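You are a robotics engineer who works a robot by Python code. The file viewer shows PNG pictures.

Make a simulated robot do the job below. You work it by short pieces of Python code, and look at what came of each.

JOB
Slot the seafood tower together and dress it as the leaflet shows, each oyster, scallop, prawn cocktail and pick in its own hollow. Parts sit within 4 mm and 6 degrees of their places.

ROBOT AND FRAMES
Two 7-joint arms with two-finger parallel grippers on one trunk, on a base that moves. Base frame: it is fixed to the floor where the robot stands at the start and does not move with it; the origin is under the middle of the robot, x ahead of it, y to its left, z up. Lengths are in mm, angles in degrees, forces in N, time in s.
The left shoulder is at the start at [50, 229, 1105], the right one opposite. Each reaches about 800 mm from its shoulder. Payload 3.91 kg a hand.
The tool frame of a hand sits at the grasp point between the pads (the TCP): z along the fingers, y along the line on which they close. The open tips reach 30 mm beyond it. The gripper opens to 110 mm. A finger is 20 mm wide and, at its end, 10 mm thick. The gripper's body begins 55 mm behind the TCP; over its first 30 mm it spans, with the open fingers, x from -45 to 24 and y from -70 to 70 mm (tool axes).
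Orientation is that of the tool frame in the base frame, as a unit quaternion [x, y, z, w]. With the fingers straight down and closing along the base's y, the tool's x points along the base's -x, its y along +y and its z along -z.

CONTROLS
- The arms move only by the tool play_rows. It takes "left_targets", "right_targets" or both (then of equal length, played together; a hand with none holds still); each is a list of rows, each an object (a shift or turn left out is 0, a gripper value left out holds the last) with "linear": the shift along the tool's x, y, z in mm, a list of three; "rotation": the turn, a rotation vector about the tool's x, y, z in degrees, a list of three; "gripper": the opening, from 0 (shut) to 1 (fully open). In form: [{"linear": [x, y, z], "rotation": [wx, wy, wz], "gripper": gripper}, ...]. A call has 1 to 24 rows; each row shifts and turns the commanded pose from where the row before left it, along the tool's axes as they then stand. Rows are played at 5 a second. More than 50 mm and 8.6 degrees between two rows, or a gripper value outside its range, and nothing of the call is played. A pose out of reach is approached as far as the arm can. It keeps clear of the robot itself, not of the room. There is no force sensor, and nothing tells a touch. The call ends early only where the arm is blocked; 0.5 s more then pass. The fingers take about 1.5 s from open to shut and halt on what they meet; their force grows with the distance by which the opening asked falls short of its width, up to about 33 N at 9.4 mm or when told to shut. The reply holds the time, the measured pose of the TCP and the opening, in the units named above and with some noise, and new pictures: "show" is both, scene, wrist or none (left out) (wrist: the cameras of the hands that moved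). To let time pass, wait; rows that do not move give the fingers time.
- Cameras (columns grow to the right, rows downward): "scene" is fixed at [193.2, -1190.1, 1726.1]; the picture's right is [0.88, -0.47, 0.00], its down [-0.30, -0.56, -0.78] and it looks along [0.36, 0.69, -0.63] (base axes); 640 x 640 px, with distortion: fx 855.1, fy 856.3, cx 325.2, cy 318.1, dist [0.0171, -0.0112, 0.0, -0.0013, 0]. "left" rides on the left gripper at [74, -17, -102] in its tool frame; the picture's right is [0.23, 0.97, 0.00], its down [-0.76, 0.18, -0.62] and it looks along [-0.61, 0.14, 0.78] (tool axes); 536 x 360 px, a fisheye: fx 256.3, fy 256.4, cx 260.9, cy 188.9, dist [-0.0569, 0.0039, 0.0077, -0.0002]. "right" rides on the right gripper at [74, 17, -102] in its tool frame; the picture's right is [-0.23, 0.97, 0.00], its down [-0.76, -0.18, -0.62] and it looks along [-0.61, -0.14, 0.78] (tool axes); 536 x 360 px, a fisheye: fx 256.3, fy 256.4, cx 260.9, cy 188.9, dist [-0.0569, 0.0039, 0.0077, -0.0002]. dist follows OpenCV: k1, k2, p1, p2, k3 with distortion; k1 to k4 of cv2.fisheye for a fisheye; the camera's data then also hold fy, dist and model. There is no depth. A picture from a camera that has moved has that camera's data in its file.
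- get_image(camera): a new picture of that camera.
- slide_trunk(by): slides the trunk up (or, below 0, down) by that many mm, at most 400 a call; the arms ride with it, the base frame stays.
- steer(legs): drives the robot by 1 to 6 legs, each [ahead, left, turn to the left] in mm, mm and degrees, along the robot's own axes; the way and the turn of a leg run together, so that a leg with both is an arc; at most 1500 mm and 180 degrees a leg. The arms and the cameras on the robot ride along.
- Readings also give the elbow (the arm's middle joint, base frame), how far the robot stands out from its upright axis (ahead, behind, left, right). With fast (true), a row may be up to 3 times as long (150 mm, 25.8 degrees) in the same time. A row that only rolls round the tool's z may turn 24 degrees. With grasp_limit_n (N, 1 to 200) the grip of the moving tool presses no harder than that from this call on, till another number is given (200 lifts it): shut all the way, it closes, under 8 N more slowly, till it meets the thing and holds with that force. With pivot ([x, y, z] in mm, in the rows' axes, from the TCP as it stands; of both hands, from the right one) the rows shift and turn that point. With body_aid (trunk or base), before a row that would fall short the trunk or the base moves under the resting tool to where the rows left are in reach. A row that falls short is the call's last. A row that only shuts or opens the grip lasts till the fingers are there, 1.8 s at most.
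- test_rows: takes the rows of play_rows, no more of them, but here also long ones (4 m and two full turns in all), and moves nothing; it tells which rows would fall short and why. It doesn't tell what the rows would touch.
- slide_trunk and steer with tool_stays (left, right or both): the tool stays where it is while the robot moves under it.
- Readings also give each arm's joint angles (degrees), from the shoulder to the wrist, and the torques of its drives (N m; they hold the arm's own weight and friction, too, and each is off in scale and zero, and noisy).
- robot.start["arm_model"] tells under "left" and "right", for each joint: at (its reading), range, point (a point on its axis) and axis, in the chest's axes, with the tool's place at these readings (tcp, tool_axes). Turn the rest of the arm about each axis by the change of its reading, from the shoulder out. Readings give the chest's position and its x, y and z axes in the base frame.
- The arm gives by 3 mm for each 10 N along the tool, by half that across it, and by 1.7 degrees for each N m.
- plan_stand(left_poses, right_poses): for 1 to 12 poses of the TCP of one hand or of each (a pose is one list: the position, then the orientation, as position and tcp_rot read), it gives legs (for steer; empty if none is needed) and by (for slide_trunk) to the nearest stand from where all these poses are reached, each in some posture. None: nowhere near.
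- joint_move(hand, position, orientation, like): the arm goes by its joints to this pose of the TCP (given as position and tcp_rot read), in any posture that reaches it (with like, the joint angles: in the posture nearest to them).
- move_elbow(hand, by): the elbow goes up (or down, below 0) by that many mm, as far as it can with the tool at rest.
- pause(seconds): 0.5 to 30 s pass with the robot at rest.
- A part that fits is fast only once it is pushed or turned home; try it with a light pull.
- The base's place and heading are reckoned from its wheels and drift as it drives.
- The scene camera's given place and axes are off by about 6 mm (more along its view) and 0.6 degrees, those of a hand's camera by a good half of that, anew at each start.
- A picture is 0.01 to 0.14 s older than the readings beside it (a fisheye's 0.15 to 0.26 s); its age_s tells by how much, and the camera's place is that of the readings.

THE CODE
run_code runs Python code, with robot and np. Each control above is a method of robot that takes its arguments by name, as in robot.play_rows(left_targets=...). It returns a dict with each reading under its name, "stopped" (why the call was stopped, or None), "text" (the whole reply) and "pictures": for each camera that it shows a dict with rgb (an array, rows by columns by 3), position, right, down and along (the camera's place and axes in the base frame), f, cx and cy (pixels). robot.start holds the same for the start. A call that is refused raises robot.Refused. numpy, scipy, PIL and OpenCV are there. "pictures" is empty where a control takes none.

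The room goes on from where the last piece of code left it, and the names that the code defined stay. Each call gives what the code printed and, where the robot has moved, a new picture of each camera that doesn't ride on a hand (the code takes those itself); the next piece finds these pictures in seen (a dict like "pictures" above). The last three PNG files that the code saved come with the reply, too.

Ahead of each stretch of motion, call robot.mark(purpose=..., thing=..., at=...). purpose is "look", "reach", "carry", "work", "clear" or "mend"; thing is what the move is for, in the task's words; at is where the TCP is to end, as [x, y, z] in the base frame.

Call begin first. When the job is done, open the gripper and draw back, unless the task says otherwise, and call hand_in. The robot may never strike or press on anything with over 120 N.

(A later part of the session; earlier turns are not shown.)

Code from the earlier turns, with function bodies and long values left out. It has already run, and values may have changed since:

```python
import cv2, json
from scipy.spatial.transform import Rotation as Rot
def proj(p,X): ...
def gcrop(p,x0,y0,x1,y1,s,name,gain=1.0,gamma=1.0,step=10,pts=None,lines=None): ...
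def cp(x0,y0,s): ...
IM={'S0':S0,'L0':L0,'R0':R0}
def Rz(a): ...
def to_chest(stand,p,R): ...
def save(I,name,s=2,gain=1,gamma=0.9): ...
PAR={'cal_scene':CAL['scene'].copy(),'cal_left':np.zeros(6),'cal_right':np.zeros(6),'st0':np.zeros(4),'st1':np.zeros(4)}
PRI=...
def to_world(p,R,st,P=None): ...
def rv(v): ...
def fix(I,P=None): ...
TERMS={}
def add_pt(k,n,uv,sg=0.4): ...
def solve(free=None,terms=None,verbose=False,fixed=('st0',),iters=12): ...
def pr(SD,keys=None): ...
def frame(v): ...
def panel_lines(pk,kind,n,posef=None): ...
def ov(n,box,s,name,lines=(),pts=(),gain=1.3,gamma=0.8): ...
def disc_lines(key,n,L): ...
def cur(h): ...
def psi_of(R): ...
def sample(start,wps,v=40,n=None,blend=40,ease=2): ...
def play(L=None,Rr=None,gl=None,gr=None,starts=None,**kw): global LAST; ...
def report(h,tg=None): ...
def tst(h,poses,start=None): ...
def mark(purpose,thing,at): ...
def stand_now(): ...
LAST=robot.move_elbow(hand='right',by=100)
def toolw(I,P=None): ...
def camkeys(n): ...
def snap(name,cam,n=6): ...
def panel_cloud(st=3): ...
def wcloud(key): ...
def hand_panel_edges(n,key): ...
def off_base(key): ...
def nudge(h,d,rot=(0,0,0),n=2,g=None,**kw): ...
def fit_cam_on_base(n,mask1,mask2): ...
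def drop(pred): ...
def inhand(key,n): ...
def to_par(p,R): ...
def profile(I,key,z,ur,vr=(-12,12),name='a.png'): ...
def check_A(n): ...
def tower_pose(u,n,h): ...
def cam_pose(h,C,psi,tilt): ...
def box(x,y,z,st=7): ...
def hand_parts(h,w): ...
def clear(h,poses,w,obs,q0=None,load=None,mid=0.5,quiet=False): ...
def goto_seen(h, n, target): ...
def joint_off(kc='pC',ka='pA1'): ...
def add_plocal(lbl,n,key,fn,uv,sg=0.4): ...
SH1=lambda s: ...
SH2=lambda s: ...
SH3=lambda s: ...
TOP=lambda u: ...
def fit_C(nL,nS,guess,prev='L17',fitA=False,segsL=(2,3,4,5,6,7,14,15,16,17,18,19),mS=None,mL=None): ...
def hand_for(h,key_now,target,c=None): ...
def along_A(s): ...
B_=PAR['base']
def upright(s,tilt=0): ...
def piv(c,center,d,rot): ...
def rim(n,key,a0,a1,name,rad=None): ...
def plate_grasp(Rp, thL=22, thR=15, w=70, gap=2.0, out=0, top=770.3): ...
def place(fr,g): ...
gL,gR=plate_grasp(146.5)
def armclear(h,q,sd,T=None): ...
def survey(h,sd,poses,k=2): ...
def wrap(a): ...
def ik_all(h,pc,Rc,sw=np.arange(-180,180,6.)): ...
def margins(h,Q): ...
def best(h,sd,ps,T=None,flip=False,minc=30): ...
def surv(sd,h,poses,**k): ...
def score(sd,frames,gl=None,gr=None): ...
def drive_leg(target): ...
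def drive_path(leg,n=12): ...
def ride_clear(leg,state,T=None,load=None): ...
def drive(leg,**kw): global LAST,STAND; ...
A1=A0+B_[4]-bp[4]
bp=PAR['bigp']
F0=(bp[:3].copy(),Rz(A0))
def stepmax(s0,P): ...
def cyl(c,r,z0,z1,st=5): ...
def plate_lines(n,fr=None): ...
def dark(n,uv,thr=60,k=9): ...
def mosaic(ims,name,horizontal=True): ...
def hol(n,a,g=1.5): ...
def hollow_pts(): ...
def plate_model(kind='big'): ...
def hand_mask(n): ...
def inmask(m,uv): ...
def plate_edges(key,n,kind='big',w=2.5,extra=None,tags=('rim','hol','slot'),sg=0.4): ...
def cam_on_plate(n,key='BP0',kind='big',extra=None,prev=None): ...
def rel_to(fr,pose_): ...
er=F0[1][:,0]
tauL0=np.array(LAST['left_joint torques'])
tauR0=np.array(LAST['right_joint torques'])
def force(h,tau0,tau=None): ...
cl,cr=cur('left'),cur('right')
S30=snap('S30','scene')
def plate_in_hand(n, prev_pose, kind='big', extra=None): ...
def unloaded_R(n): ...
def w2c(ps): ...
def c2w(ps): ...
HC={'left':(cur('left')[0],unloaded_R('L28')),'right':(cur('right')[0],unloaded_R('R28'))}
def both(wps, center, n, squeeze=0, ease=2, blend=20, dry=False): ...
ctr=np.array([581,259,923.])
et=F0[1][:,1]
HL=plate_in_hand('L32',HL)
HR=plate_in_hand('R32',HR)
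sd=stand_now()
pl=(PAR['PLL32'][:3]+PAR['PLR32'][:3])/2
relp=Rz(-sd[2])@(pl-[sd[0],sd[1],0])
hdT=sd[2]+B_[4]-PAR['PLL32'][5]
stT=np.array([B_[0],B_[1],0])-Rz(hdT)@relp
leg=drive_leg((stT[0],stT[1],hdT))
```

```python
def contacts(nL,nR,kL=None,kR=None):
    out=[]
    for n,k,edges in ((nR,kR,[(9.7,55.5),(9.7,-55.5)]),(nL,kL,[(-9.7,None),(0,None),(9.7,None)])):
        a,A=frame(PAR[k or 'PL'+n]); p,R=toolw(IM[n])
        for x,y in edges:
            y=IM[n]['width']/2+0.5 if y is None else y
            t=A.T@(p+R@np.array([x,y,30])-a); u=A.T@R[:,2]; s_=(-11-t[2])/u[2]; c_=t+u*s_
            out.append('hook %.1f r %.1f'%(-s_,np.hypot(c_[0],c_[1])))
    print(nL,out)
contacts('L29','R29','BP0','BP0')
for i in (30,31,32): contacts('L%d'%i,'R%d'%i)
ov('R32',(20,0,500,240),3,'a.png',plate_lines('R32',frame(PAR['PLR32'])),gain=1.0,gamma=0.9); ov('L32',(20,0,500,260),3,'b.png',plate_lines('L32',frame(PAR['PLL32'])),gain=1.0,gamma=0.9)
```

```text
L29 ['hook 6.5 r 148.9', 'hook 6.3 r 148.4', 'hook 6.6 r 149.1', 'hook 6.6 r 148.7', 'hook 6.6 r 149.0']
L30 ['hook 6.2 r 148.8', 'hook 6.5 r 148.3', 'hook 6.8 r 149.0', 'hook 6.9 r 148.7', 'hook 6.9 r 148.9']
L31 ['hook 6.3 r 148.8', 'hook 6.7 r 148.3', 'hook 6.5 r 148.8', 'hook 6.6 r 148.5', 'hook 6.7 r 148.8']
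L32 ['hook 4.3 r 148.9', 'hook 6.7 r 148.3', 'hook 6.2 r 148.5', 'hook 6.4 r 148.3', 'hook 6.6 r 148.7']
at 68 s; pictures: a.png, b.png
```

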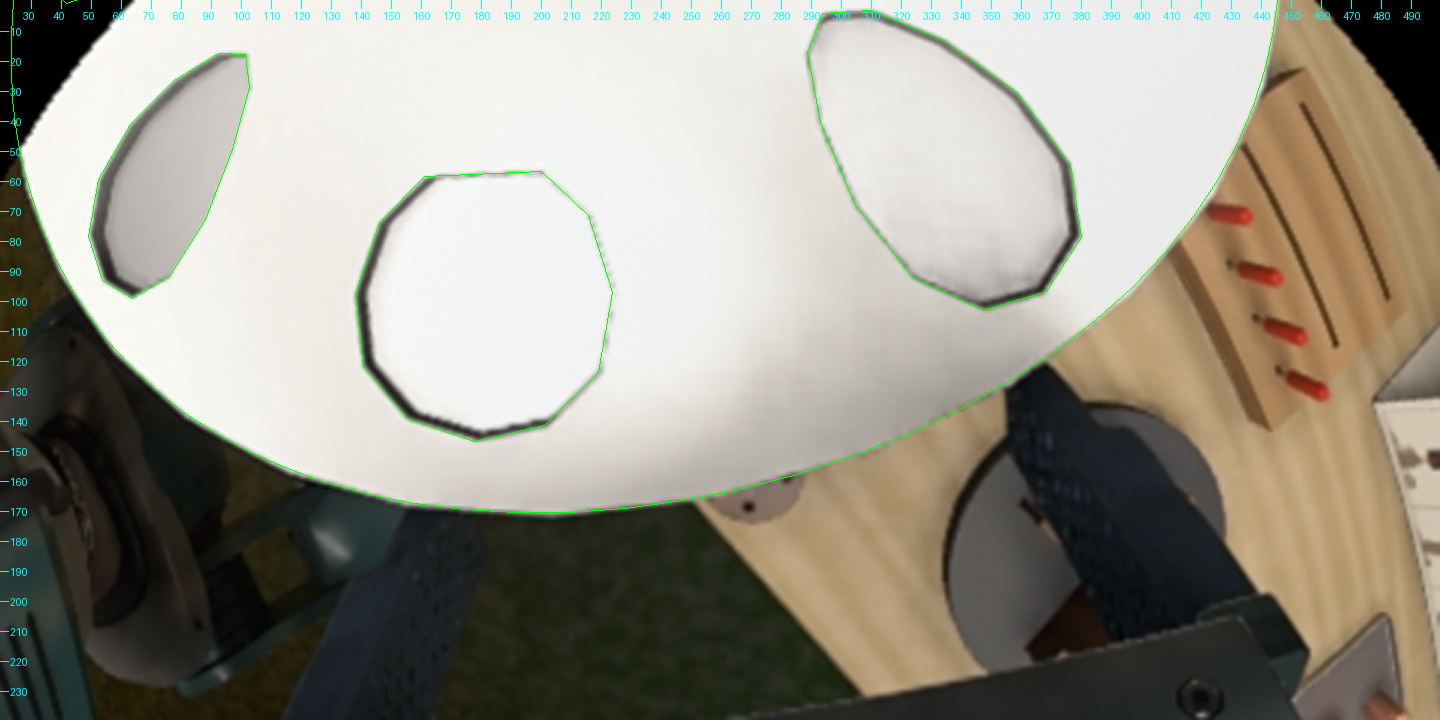

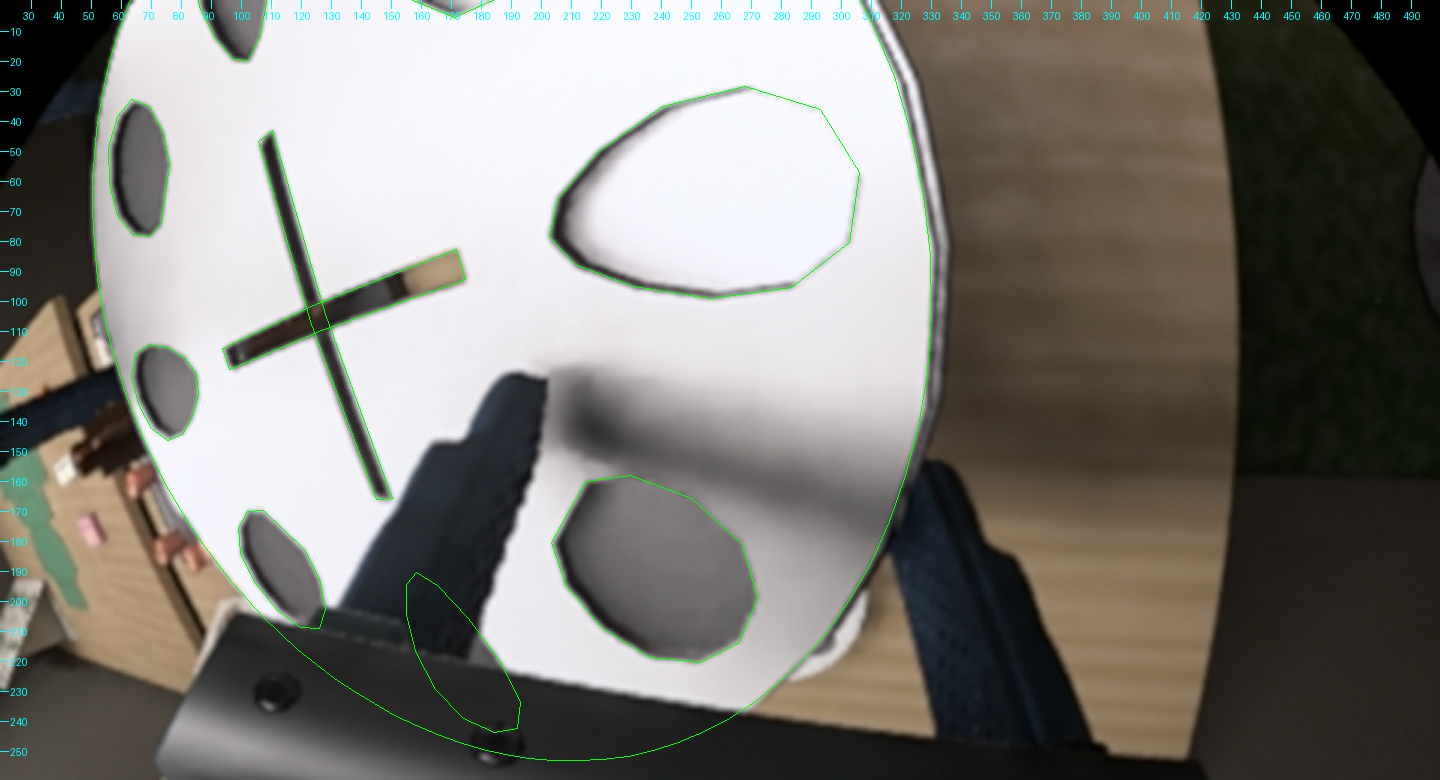

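```python
def adjust(h,d=(0,0,0),rot=(0,0,0),about=None):
    p,R=HC[h]; Q=rv(np.array(rot,float)); about=p if about is None else np.array(about,float); return (about+np.array(d,float)+Q@(p-about),Q@R)
ctr=np.array([580,259.7,1063.]); roll=-1.4*er
tl=adjust('left',-er*0.8-et*1.0,roll,ctr); tr=adjust('right',er*0.9,roll,ctr)
cR=ctr-er*137; Q=rv(np.array([0,0,0.55])); tr=(cR+Q@(tr[0]-cR),Q@tr[1])
play(L=sample(HC['left'],[tl],n=2,ease=0),Rr=sample(HC['right'],[tr],n=2,ease=0),starts=dict(HC)); HC={'left':tl,'right':tr}
L33=snap('L33','left',3); R33=snap('R33','right',3)
HL=plate_in_hand('L33',HL); HR=plate_in_hand('R33',HR); contacts('L33','R33')
```

```text
left t=69.3 at [ 639.9  366.3 1101.3] ypr [-29.42, -1.27, -20.11] read-cam [-0.5 -0.1  0.2] w=72.7 err [-2.3  1.2 -1.4] [1.09, -0.7, 0.34]
    q [97.1, 45.4, -67.5, 93.7, -68.5, 101.8, -132.4] tau [16.19, -8.12, 9.03, 0.9, 2.55, -2.73, -0.09] elbow [567.6, 664.1, 1140.6] chest z 1104.1
right t=69.3 at [ 506.7  124.6 1083.1] ypr [-118.94, 14.77, 1.48] read-cam [0.9 2.2 1.3] w=110.0 err [ 0.  -2.4  1.2] [-0.71, 0.61, 0.0]
    q [112.1, 38.8, -86.9, 105.0, -66.7, 86.8, -13.2] tau [10.59, -5.01, 6.79, -1.22, 1.02, -4.85, 0.18] elbow [261.0, -120.9, 1204.5] chest z 1104.1
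L33 plate [580.16, 259.24, 1074.93, 0.68, -0.15, -2.11] slip (world axes) [0.19, 0.0, 0.11] [0.08, 0.2, 0.06]
R33 plate [581.74, 257.59, 1074.76, 0.98, -0.51, -2.1] slip (world axes) [0.09, -0.06, -0.15] [-0.04, 0.04, -0.03]
L33 ['hook 4.3 r 148.8', 'hook 6.7 r 148.3', 'hook 6.3 r 148.7', 'hook 6.6 r 148.5', 'hook 6.8 r 148.9']
at 69 s; pictures: scene
```

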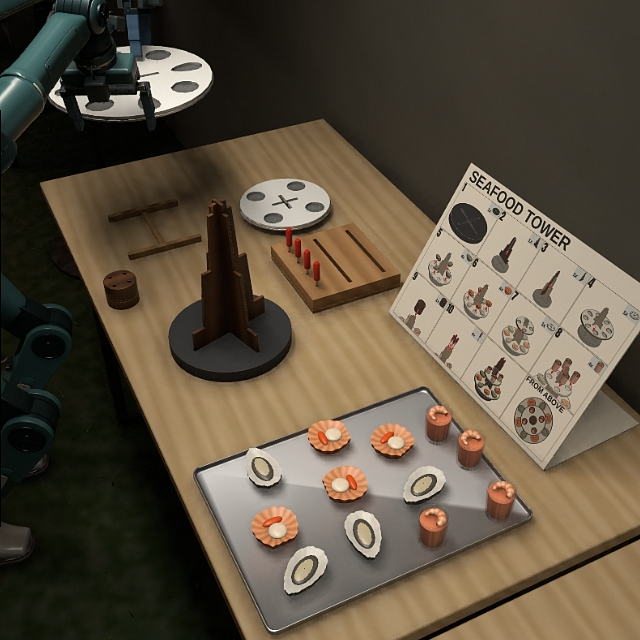

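```python
import inspect
print({k:np.round(v,2).tolist() for k,v in PAR.items() if not k.startswith('dp_')})
print(list(IM.keys()))
print(HL,HR)
snap('S34','scene'); snap('L34','left'); snap('R34','right')
save(IM['S34'],'a.png',s=1.6); save(IM['L34'],'b.png',s=2); save(IM['R34'],'c.png',s=2)
```

```text
{'cal_scene': [2.45, -6.54, -2.61, -0.41, 0.29, 0.63], 'cal_left': [1.11, -0.6, 0.31, -0.18, -0.0, -0.06], 'cal_right': [0.5, -1.42, 1.95, 0.02, 0.16, 0.12], 'st0': [0.0, 0.0, 0.0, 0.0], 'st1': [2.54, 1.92, -0.12, -0.23], 'X_base_c': [583.53, -129.12, 769.75], 'X_base_+y': [564.76, -54.99, 769.76], 'X_base_+x': [656.35, -111.08, 769.76], 'X_base_-x': [509.03, -148.11, 769.86], 'X_base_-y': [601.91, -203.64, 769.78], 'X_cap--': [440.96, 56.16, 794.35], 'X_cap-+': [441.62, 83.49, 794.4], 'X_cap++': [468.83, 82.61, 794.37], 'X_cap+-': [467.88, 55.51, 794.35], 'X_bp_c': [582.46, 259.13, 770.33], 'X_bp_-x': [529.14, 261.68, 770.32], 'X_bp_+y': [584.64, 312.69, 770.29], 'X_bp_-y': [580.04, 206.51, 770.34], 'X_bp_+x': [635.85, 257.27, 770.3], 'X_rack_t+': [749.82, 55.92, 777.84], 'X_rack_t-': [740.59, -133.7, 777.93], 'X_rack_b+': [749.87, 55.77, 747.03], 'X_rack_b-': [742.14, -133.31, 746.98], 'X_pk0': [768.25, -100.23, 778.1], 'X_pk1': [770.01, -60.08, 778.09], 'X_pk2': [771.83, -19.86, 778.15], 'X_pk3': [773.52, 20.13, 778.22], 'X_oyA': [500.85, -431.34, 766.6], 'X_sc1': [622.36, -425.31, 768.19], 'X_sc2': [695.89, -484.87, 768.2], 'X_sc3': [584.4, -514.14, 768.19], 'X_sc4': [472.31, -541.71, 768.2], 'X_oyB': [572.89, -600.94, 766.64], 'X_oyC': [688.88, -569.83, 766.67], 'X_sp_c': [850.45, 197.47, 769.59], 'X_sp_h--': [801.64, 152.47, 769.66], 'X_sp_h-+': [805.26, 245.72, 769.61], 'X_sp_h++': [898.89, 241.75, 769.64], 'pdim': [74.45, 48.63, 52.22, 43.39, 153.74, 28.32, 21.6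, 253.88, 12.55, 269.52, 5.76, 3.67, 133.52], 'pB': [900.58, -46.08, 755.42, 0.05, 0.22, 87.59], 'pF': [830.09, -42.45, 754.55, 1.57, 0.06, 87.67], 'base': [582.69, -129.47, 770.04, 104.89, 14.25, 3.47], 'bigp': [582.42, 259.18, 770.36, 146.49, -2.57, 3.54], 'smlp': [850.32, 196.98, 769.8, 94.42, -2.5, 3.64], 'dq_left': [-0.12, -0.02, -0.02, 0.08, 0.07, -0.01, 0.04], 'dq_right': [-0.12, 0.09, -0.05, -0.08, 0.04, -0.01, 0.13], 'fing': [9.55, 1.05, 30.03], 'pA': [582.18, -127.64, 792.04, 0.02, 0.09, 14.32], 'pA9': [582.48, -128.02, 774.96, 0.37, -0.08, 14.3], 'pAn': [583.43, -129.21, 756.75, 0.18, -0.13, 14.24], 'pA1': [583.53, -129.15, 756.83, 2.68, -0.01, 14.19], 'pC': [588.18, -139.44, 1052.95, 0.3, 0.12, 103.92], 'pCL18': [586.17, -140.8, 1031.21, 0.0, -0.01, 104.61], 'pCL19': [586.03, -140.82, 1012.65, 0.26, 0.0, 104.53], 'pCL20': [585.08, -135.81, 900.14, -0.02, -2.89, 104.22], 'pCL21': [585.96, -133.58, 874.14, -0.23, -2.93, 104.24], 'pCL22': [583.21, -127.97, 777.65, -0.22, -0.17, 104.02], 'pAu': [582.97, -129.19, 756.89, 0.42, 0.08, 13.86], 'pCf': [582.92, -129.79, 756.77, 0.09, -0.07, 104.21], 'st2': [2.23, 5.81, -0.19, 0.47], 'BP0': [582.42, 259.18, 770.36, 0.0, 0.0, -2.57], 'PLL30': [580.07, 259.51, 786.71, 0.15, 0.27, -2.67], 'PLR30': [581.67, 258.25, 783.2, 0.22, 0.17, -2.71], 'PLL31': [580.38, 260.77, 925.02, -0.32, 0.61, -2.55], 'PLR31': [580.96, 258.59, 921.29, -0.35, 0.67, -2.49], 'PLL32': [579.34, 260.3, 1075.15, 1.04, 0.86, -2.08], 'PLR32': [581.07, 259.15, 1072.83, 1.59, 0.98, -2.08], 'PLL33': [580.16, 259.24, 1074.93, 0.68, -0.15, -2.11], 'PLR33': [581.74, 257.59, 1074.76, 0.98, -0.51, -2.1]}
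['S0', 'L0', 'R0', 'L1', 'R1', 'S1', 'R2', 'L2', 'R3', 'L3', 'S3', 'R4', 'S4', 'R5', 'R6', 'S6', 'R7', 'S7', 'R8', 'S8', 'R9', 'S9', 'R10', 'S10', 'R11', 'S11', 'R12', 'S12', 'R13', 'S13', 'R14', 'S14', 'R15', 'R16', 'S16', 'R17', 'L17', 'S17', 'L18', 'S18', 'L19', 'S19', 'L20', 'S20', 'L21', 'S21', 'L22', 'S22', 'S23', 'L23', 'S24', 'L24', 'R25', 'L25', 'S25', 'L26', 'R26', 'S26', 'L27', 'R27', 'S27', 'L28', 'R28', 'S28', 'L29', 'R29', 'S29', 'L30', 'R30', 'S30', 'L31', 'R31', 'L32', 'R32', 'L33', 'R33']
(array([  -0.7, -105.9,   65.9]), array([[-0.9,  0.5, -0. ],
       [ 0.4,  0.8, -0.4],
       [-0.1, -0.3, -0.9]])) (array([146.2,  -1.2,  46.4]), array([[ 0.4,  0.9,  0.2],
       [ 0.9, -0.5,  0. ],
       [ 0.1,  0.2, -1. ]]))
at 69 s; pictures: a.png, b.png, c.png
```

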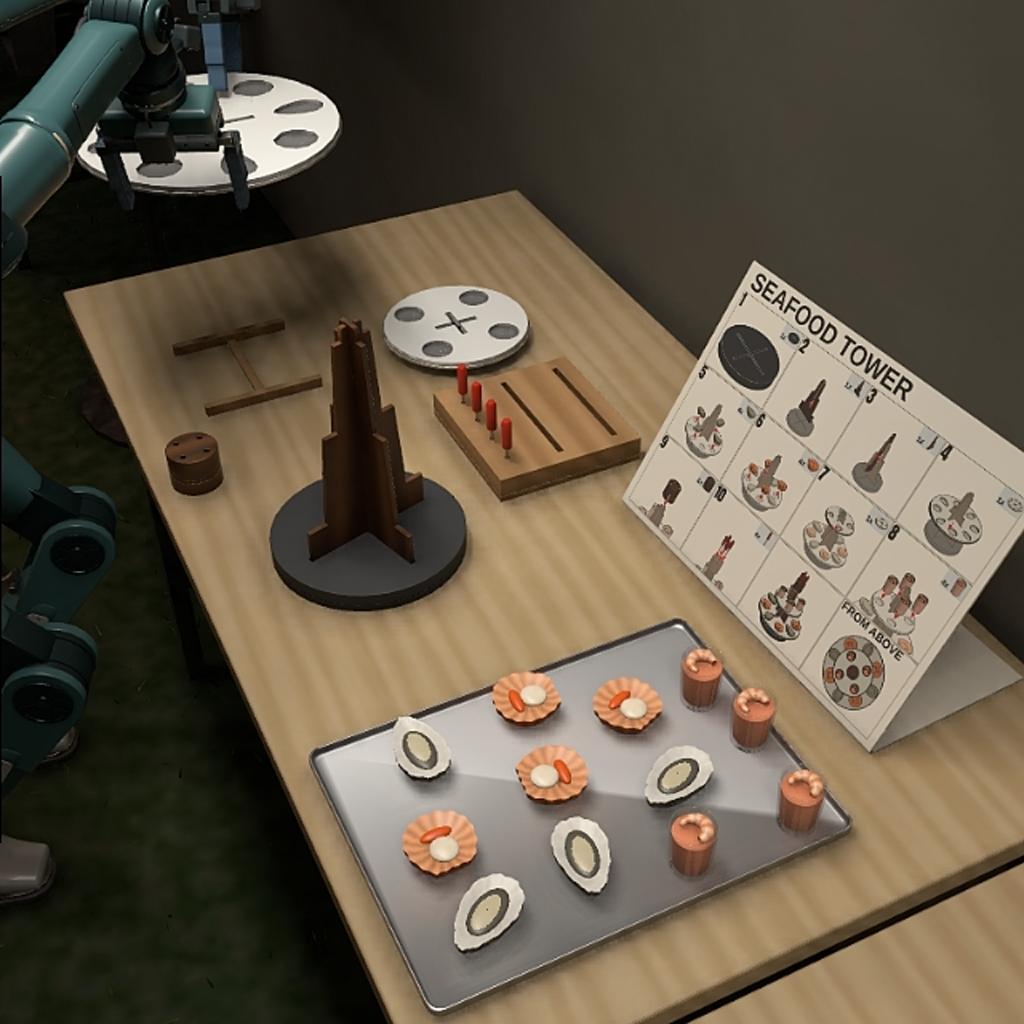

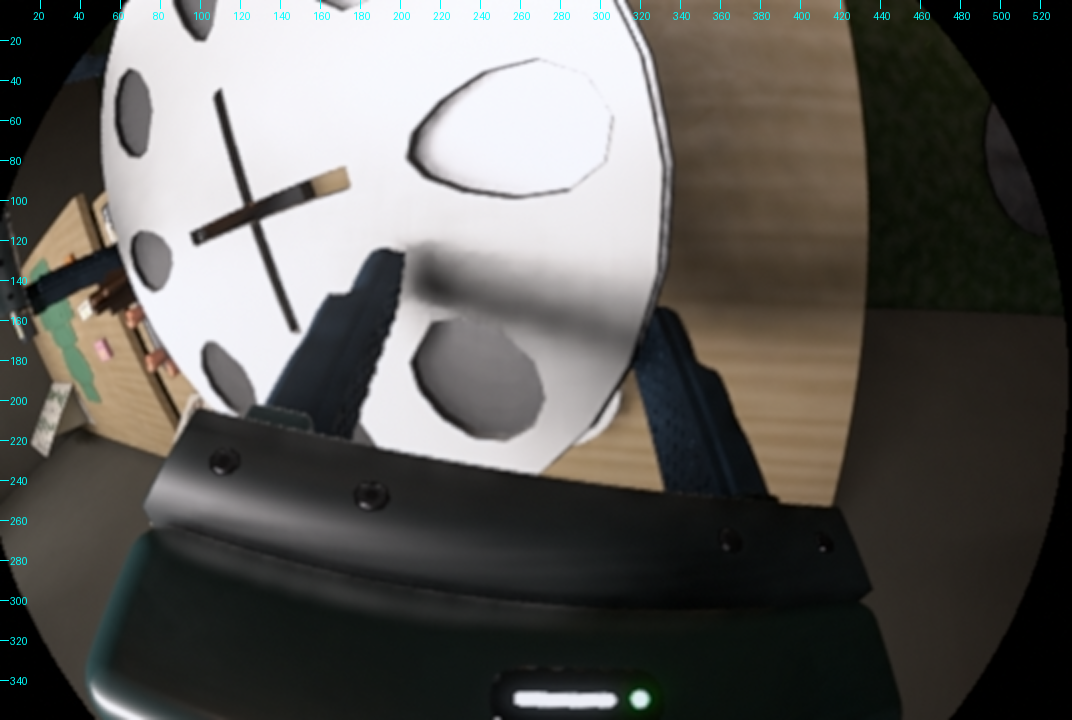

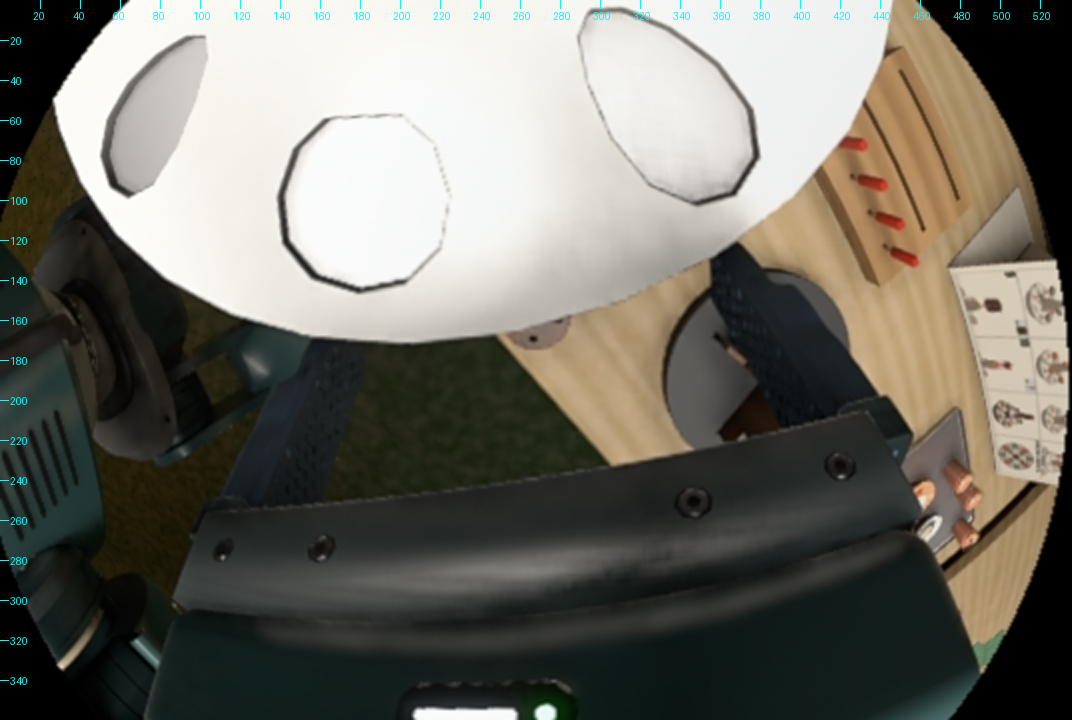

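```python
print(np.round(stand_now(),1))
leg=drive_leg((140,-147,-5)); print(leg)
st={h:(np.array(LAST[h+'_joint angles']),LAST[h+'_gripper_width']) for h in ('left','right')}
print(ride_clear(leg,st))
pc=w2c((np.array([581,258.5,1074.8]),Rz(-2.1)))
for sd in drive_path(leg,6):
    Q=Rz(sd[2]); print(np.round(sd,1),np.round(Q@pc[0]+[sd[0],sd[1],sd[3]],1),round(sd[2]+psi_of(pc[1])[0],1) )
print({k:LAST[k] for k in LAST if 'stand' in k or 'out' in k})
```

```text
[ 150.7  367.2  -21.4 1103.9]
[np.float64(107.4), np.float64(-504.8), np.float64(16.4)]
{'left': (84, 265, [609.0, -11.0, 1100.0]), 'right': (28, 211, [550.0, -278.0, 1084.0])}
[ 150.7  367.2  -21.4 1103.9] [ 581.   258.5 1074.8] -182.1
[ 136.8  265.   -18.1 1103.9] [ 572.6  181.  1074.8] -178.8
[ 128.7  162.1  -14.9 1103.9] [ 568.6  103.2 1074.8] -175.5
[ 126.5   58.9  -11.6 1103.9] [ 569.    25.3 1074.8] -172.3
[ 130.3  -44.3   -8.3 1103.9] [ 574.   -52.5 1074.8] -169.0
[ 139.9 -147.    -5.  1103.9] [ 583.3 -129.8 1074.8] -165.7
{"left joints allow a turn about the tool's z of": [40.0, -330.0], "right joints allow a turn about the tool's z of": [220.0, -160.0], 'stands out': [509.0, 295.0, 508.0, 467.0]}
at 69 s; pictures: none, as the robot has not moved
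```

```python
mark('carry','big plate',(550,-278,1084))
HCc={h:w2c(HC[h]) for h in HC}
drive(leg)
for h in HC: HC[h]=c2w(HCc[h])
report('left',HC['left']); report('right',HC['right'])
snap('S35','scene'); snap('L35','left'); snap('R35','right')
HL2=plate_in_hand('L35',HL); HR2=plate_in_hand('R35',HR); contacts('L35','R35')
save(IM['S35'],'a.png',s=1.6); save(IM['L35'],'b.png',s=2); save(IM['R35'],'c.png',s=2)
```

```text
None [138.7, -132.3, -5.0] [139.4, -132.3, 1104.8]
stand 3 [ 145.7 -126.5   -4.8 1104.6]
left t=86.9 at [ 614.7   14.4 1100.9] ypr [-12.63, -1.33, -20.03] read-cam [ 0.2 -1.3  0.1] w=72.7 err [-2.5  2.2 -2.6] [1.31, -0.43, 0.5]
    q [97.2, 45.4, -67.5, 93.6, -68.6, 101.8, -132.4] tau [15.41, -7.65, 8.86, 1.25, 2.68, -2.77, -0.03] elbow [455.6, 279.3, 1140.5] chest z 1104.8
right t=86.9 at [ 555.2 -256.  1082.2] ypr [-102.26, 14.44, 1.43] read-cam [-0.5  0.6  1.7] w=110.0 err [-0.3 -1.3 -0.4] [-1.17, 0.5, 0.06]
    q [112.1, 38.6, -87.0, 104.8, -66.7, 87.0, -13.3] tau [10.78, -5.3, 6.82, -1.36, 1.1, -4.81, 0.16] elbow [386.7, -562.6, 1201.0] chest z 1104.8
L35 plate [588.28, -105.22, 1074.3, 0.63, -0.38, 14.61] slip (world axes) [-0.2, 0.1, -0.02] [-0.05, -0.16, -0.08]
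R35 plate [588.83, -107.14, 1072.94, 0.73, -0.3, 14.61] slip (world axes) [0.01, 0.05, -0.01] [0.03, 0.02, 0.02]
L35 ['hook 4.2 r 148.9', 'hook 6.7 r 148.4', 'hook 6.3 r 148.7', 'hook 6.5 r 148.4', 'hook 6.7 r 148.8']
at 87 s; pictures: scene, a.png, b.png, c.png
```

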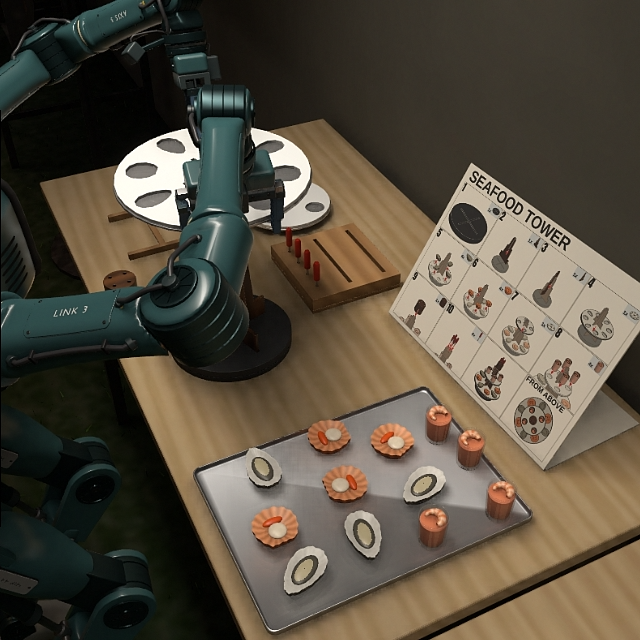

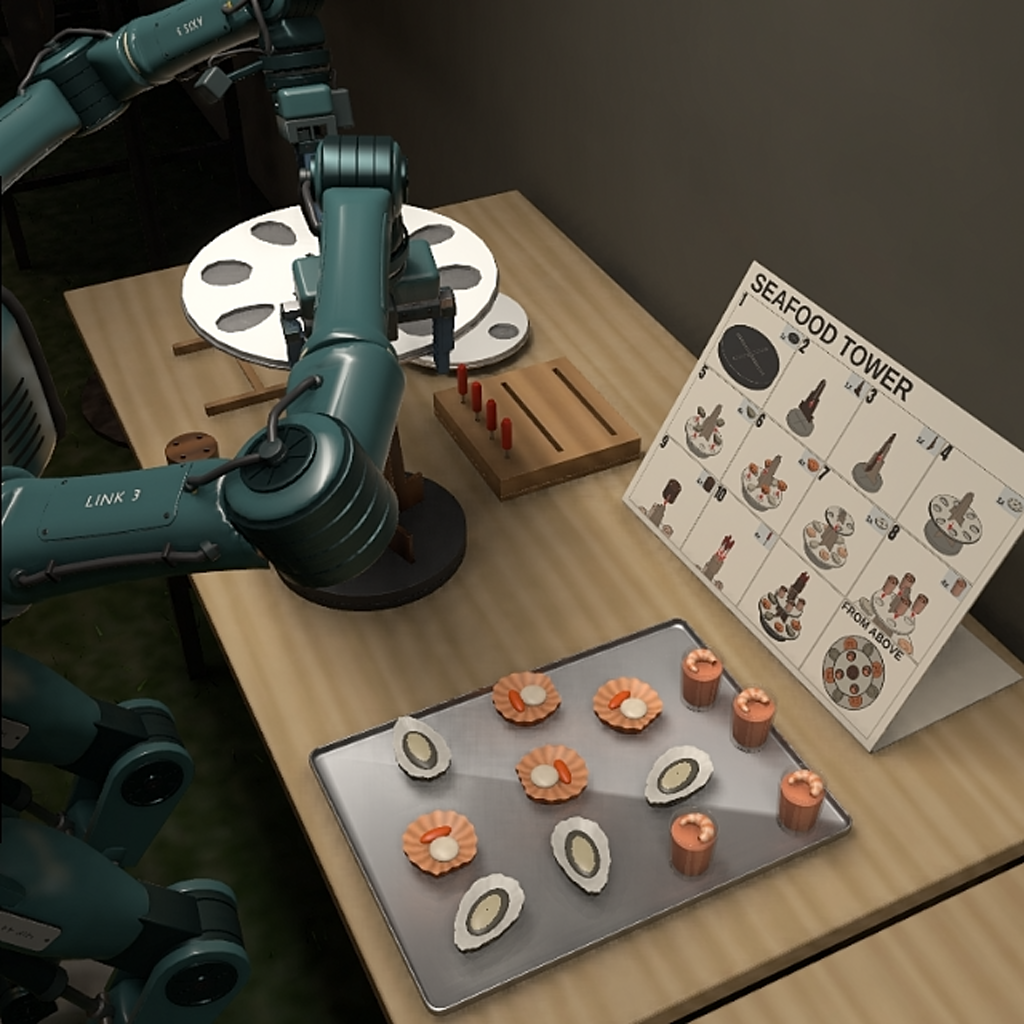

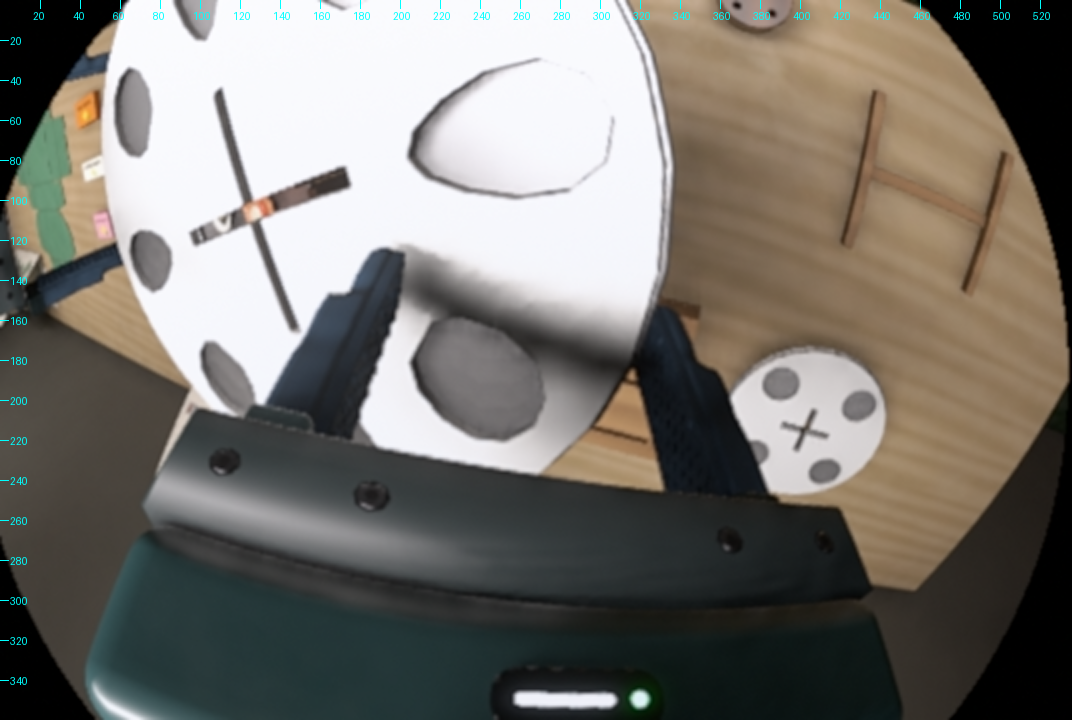

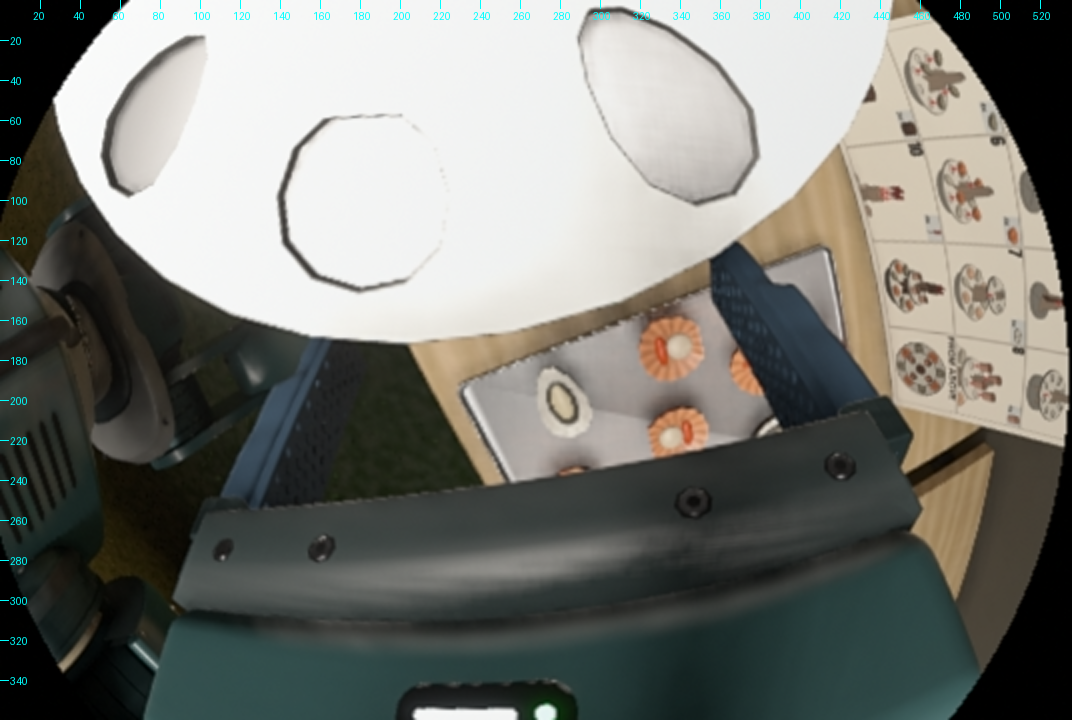

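```python
HL,HR=HL2,HR2
def mp(n,keys): return [proj(fix(IM[n]),PAR['X_'+k])[0] for k in keys]
i1=ov('L35',(355,160,455,255),8,'a.png',lines=disc_lines('smlp','L35',28),pts=mp('L35',['sp_c','sp_h--','sp_h-+','sp_h++']),gain=1,gamma=1.2)
i2=ov('R35',(220,115,430,245),5,'b.png',pts=mp('R35',['oyA','sc1','sc2','sc3']),gain=1,gamma=1)
i3=ov('L35',(85,70,185,135),10,'c.png',lines=panel_lines('pAu','top','L35')+panel_lines('pCf','bot','L35'),gain=1.3,gamma=0.7)
print([l for l in TERMS if l[0]=='pt' and l[1] in('oyA','sc1','sc3','sp_c','cap++')])
```

```text
[('pt', 'cap++', 'S0'), ('pt', 'cap++', 'L0'), ('pt', 'cap++', 'R0'), ('pt', 'cap++', 'R1'), ('pt', 'oyA', 'S0'), ('pt', 'oyA', 'L0'), ('pt', 'oyA', 'R0'), ('pt', 'oyA', 'R1'), ('pt', 'sc1', 'S0'), ('pt', 'sc1', 'L0'), ('pt', 'sc1', 'R0'), ('pt', 'sc1', 'R1'), ('pt', 'sc3', 'S0'), ('pt', 'sc3', 'L0'), ('pt', 'sc3', 'R0'), ('pt', 'sc3', 'R1'), ('pt', 'sp_c', 'L1'), ('pt', 'sp_c', 'S0'), ('pt', 'sp_c', 'R14'), ('pt', 'oyA', 'L26'), ('pt', 'sc1', 'L26'), ('pt', 'sc3', 'L26'), ('pt', 'cap++', 'L26'), ('pt', 'oyA', 'R26'), ('pt', 'sc1', 'R26'), ('pt', 'sc3', 'R26')]
at 87 s; pictures: a.png, b.png, c.png
```

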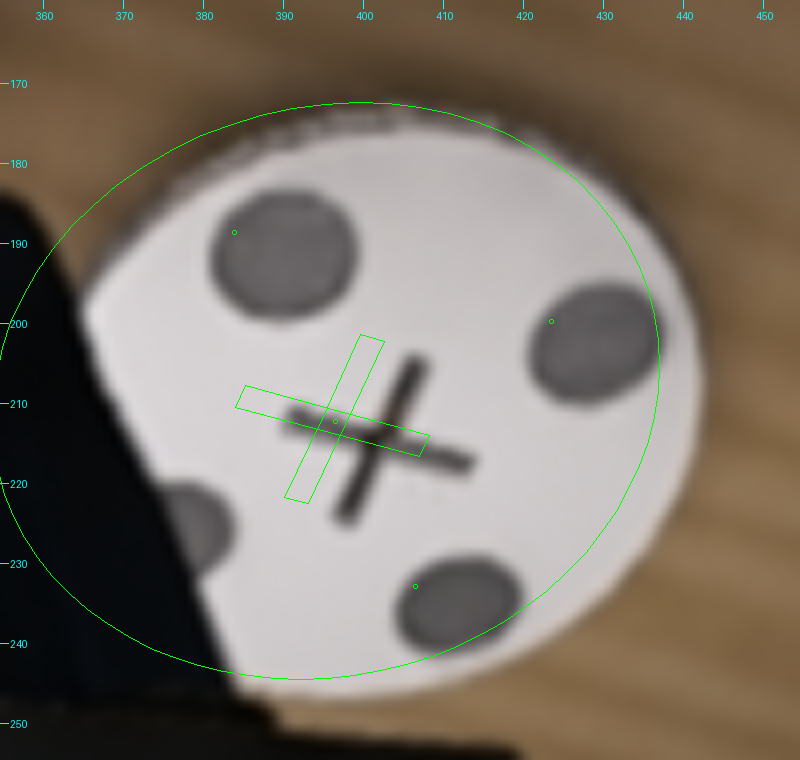

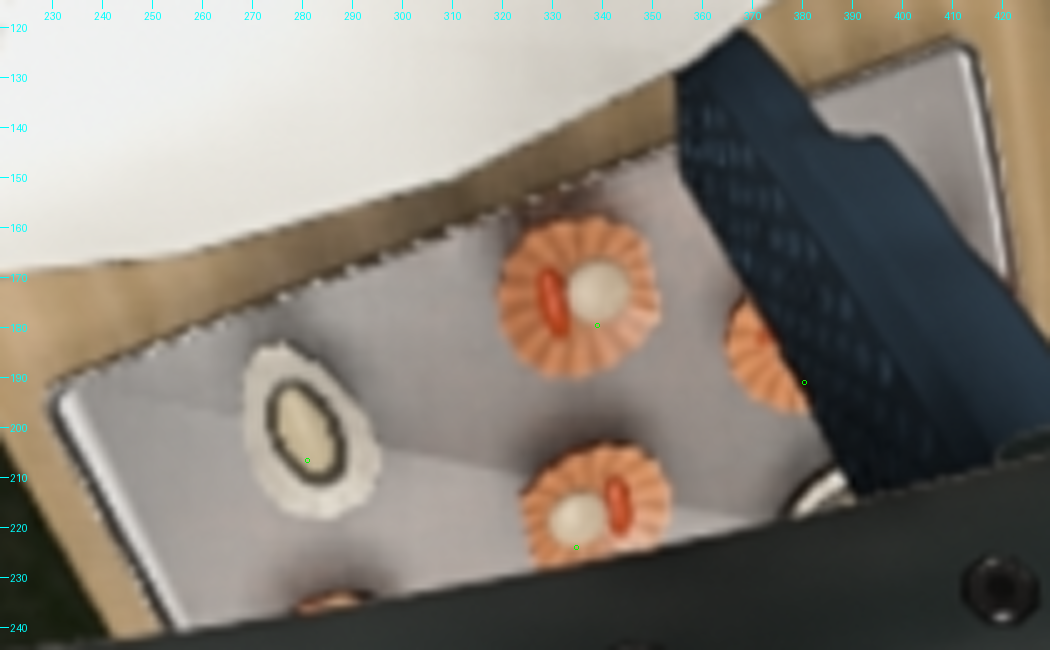

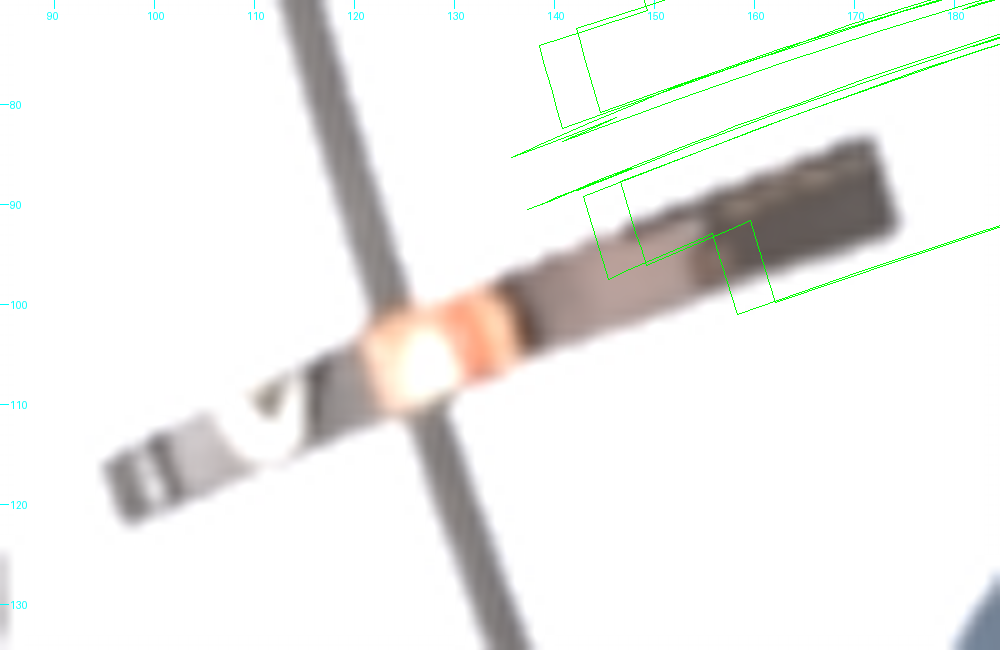

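```python
c_=cp(355,160,8)
for k,uv in (('sp_c',(378,440)),('sp_h--',(284,254)),('sp_h-+',(596,344)),('sp_h++',(459,605))): add_pt(k,'L35',c_(*uv),0.4)
c_=cp(220,115,5)
for k,uv in (('oyA',(305,431)),('sc1',(598,291)),('sc3',(576,521))): add_pt(k,'R35',c_(*uv),0.5)
SD=solve(free=['st3'],verbose=True); pr(SD)
print(np.round(stand_now(),1))
for n,H_ in (('L35',HL),('R35',HR)):
    p,R=toolw(IM[n]); print(n,to_par(p+R@H_[0],R@H_[1]).round(2))
p,R=toolw(IM['R35']); PAR['PW35']=to_par(p+R@HR[0],R@HR[1])
i1=ov('S35',(105,115,325,240),5,'a.png',lines=plate_lines('S35',frame(PAR['PW35'])),gain=1,gamma=1)
i2=ov('L35',(345,0,415,30),12,'b.png',pts=mp('L35',['cap--','cap-+','cap++','cap+-']),gain=1.3,gamma=0.9)
i3=ov('L35',(85,70,185,135),10,'c.png',lines=panel_lines('pAu','top','L35')+panel_lines('pCf','bot','L35'),gain=1.3,gamma=0.7)
```

```text
st3 [2.76, -6.2, -0.65, 0.29] +- [0.41, 0.77, 0.42, 0.06]
[ 142.2 -138.5   -5.  1104.1]
L35 [ 584.8 -118.6 1073.8    0.6   -0.4   14.4]
R35 [ 585.4 -120.5 1072.5    0.7   -0.3   14.4]
at 87 s; pictures: a.png, b.png, c.png
```

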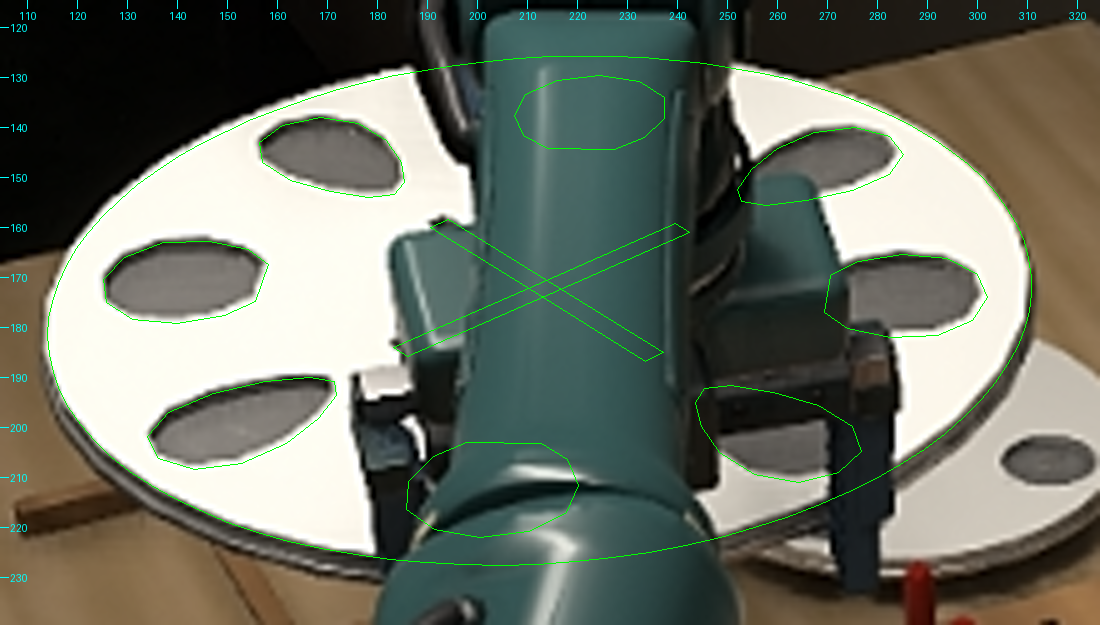

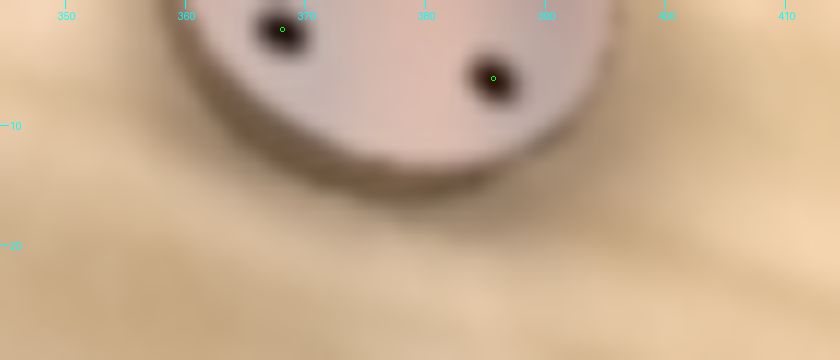

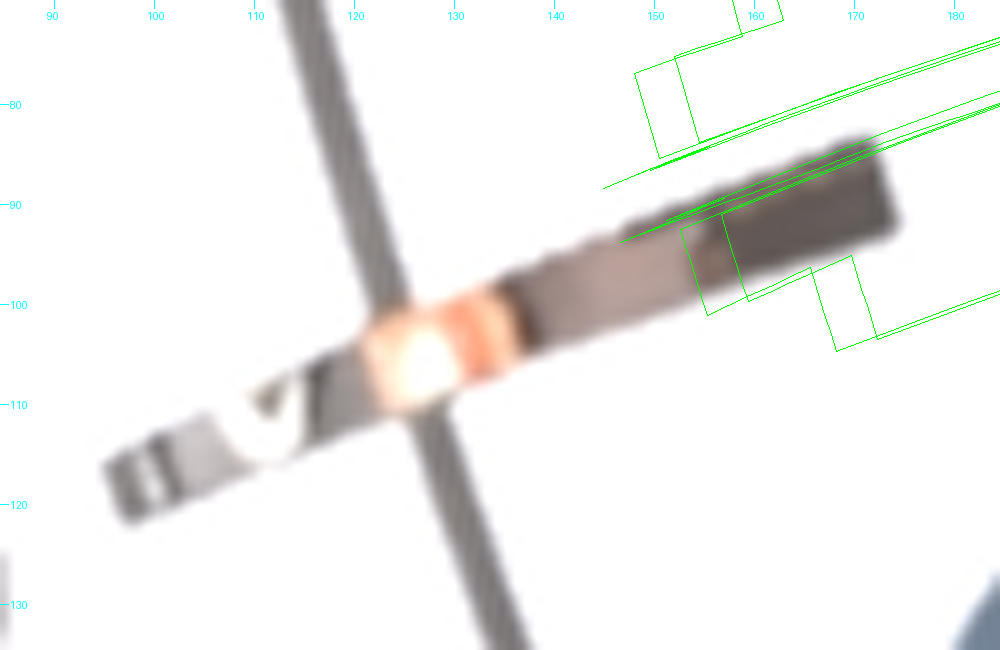

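```python
c_=cp(345,0,12)
print([(k,proj(fix(IM['L35']),PAR['X_'+k])[0]) for k in ['cap--','cap-+','cap++','cap+-']])
add_pt('cap+-','L35',c_(281,33),0.4); add_pt('cap++','L35',c_(493,79),0.4)
def polymask(poly,shape=(640,640)):
    m=np.zeros(shape,np.uint8); cv2.fillPoly(m,[np.array(poly,np.int32)],1); return m
def fit_plate(i,guess,mS,kind='big',extraL=None,extraR=None,free=(),prev=None):
    k='PW%d'%i; PAR[k]=np.array(guess,float); PRI[k]=(PAR[k].copy(),np.array([8,8,8,2,2,2.])); fr=[k]
    for c in 'LR':
        n=c+str(i)
        if n in IM:
            camkeys(n); fr.append('dp_'+n)
            m0=PAR['dp_'+c+str(prev)].copy() if prev else np.zeros(6)
            PAR['dp_'+n]=m0.copy(); PRI['dp_'+n]=(m0*np.array([1,1,1,0,0,0]),np.array([1.5,1.5,1.5,.12,.12,.12]))
    for rep in range(4):
        w=(5,3,2,1.5)[rep]; cnt=[]
        for c,ex in (('L',extraL),('R',extraR)):
            if c+str(i) in IM: cnt.append(plate_edges(k,c+str(i),kind,w=w,extra=ex,sg=0.6))
        cnt.append(plate_edges(k,'S%d'%i,kind,w=min(w,2.5),extra=lambda uv,X:~inmask(mS,uv),tags=('rim','hol'),sg=0.5))
        SD=solve(free=fr+list(free),verbose=rep==3)
    print(cnt); pr(SD); print(PAR[k].round(2).tolist()); return k
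mS=polymask([(185,115),(255,115),(255,148),(270,148),(276,175),(286,180),(286,235),(174,235),(172,185),(181,160),(196,158)])
k=fit_plate(35,(PAR['PW35']+np.r_[-0.3,1,0.6,0,0,0]),mS,free=['st3'])
def on_tower(k,z=None):
    p,R=frame(PAR[k]); Q=Rz(14.25)
    a,A=frame(PAR['pAu']); c,C=frame(PAR['pCf']); z=min(p[2]-11,1026.3) if z is None else z
    pa=a+A[:,2]*(z-a[2]); pc=c+C[:,2]*(z-c[2]); T_=np.linalg.solve(np.array([A[:2,1],C[:2,1]]),np.array([A[:2,1]@pa[:2],C[:2,1]@pc[:2]]))
    u=p-11*R[:,2]; print('tower centre at z',round(z,1),T_.round(2).tolist(),'plate underside',u.round(2).tolist(),'offset in foot axes',(Q[:2,:2].T@(u[:2]-T_)).round(2).tolist(),'tilt/yaw',PAR[k][3:].round(2).tolist()); return T_
on_tower(k)
i1=ov('S35',(105,115,325,240),5,'a.png',lines=plate_lines('S35',frame(PAR[k])),gain=1,gamma=1)
i3=ov('L35',(125,72,180,112),18,'c.png',lines=panel_lines('pAu','top','L35')+panel_lines('pCf','bot','L35'),gain=1.5,gamma=0.8)
```

```text
[('cap--', array([368.9, -13.2])), ('cap-+', array([386.7,  -9.3])), ('cap++', array([385.6,   6.1])), ('cap+-', array([368.1,   2. ]))]
[[np.int64(30), np.int64(51), np.int64(53)], [np.int64(32), np.int64(34), np.int64(0)], [np.int64(66), np.int64(49)]]
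PW35 [584.86, -118.9, 1073.39, 0.78, -0.36, 14.42] +- [0.16, 0.35, 0.22, 0.06, 0.05, 0.06]
dp_L35 [0.2, -1.19, -0.8, 0.07, 0.05, -0.01] +- [1.07, 1.06, 0.53, 0.05, 0.06, 0.09]
dp_R35 [-0.32, 0.81, 0.5, -0.03, -0.05, 0.04] +- [1.07, 1.05, 0.5, 0.08, 0.08, 0.09]
st3 [2.63, -5.24, -0.23, 0.27] +- [1.07, 1.35, 0.45, 0.1]
[584.86, -118.9, 1073.39, 0.78, -0.36, 14.42]
tower centre at z 1026.3 [583.67, -131.05] plate underside [584.89, -118.73, 1062.39] offset in foot axes [4.21, 11.64] tilt/yaw [0.78, -0.36, 14.42]
at 87 s; pictures: a.png, c.png
```

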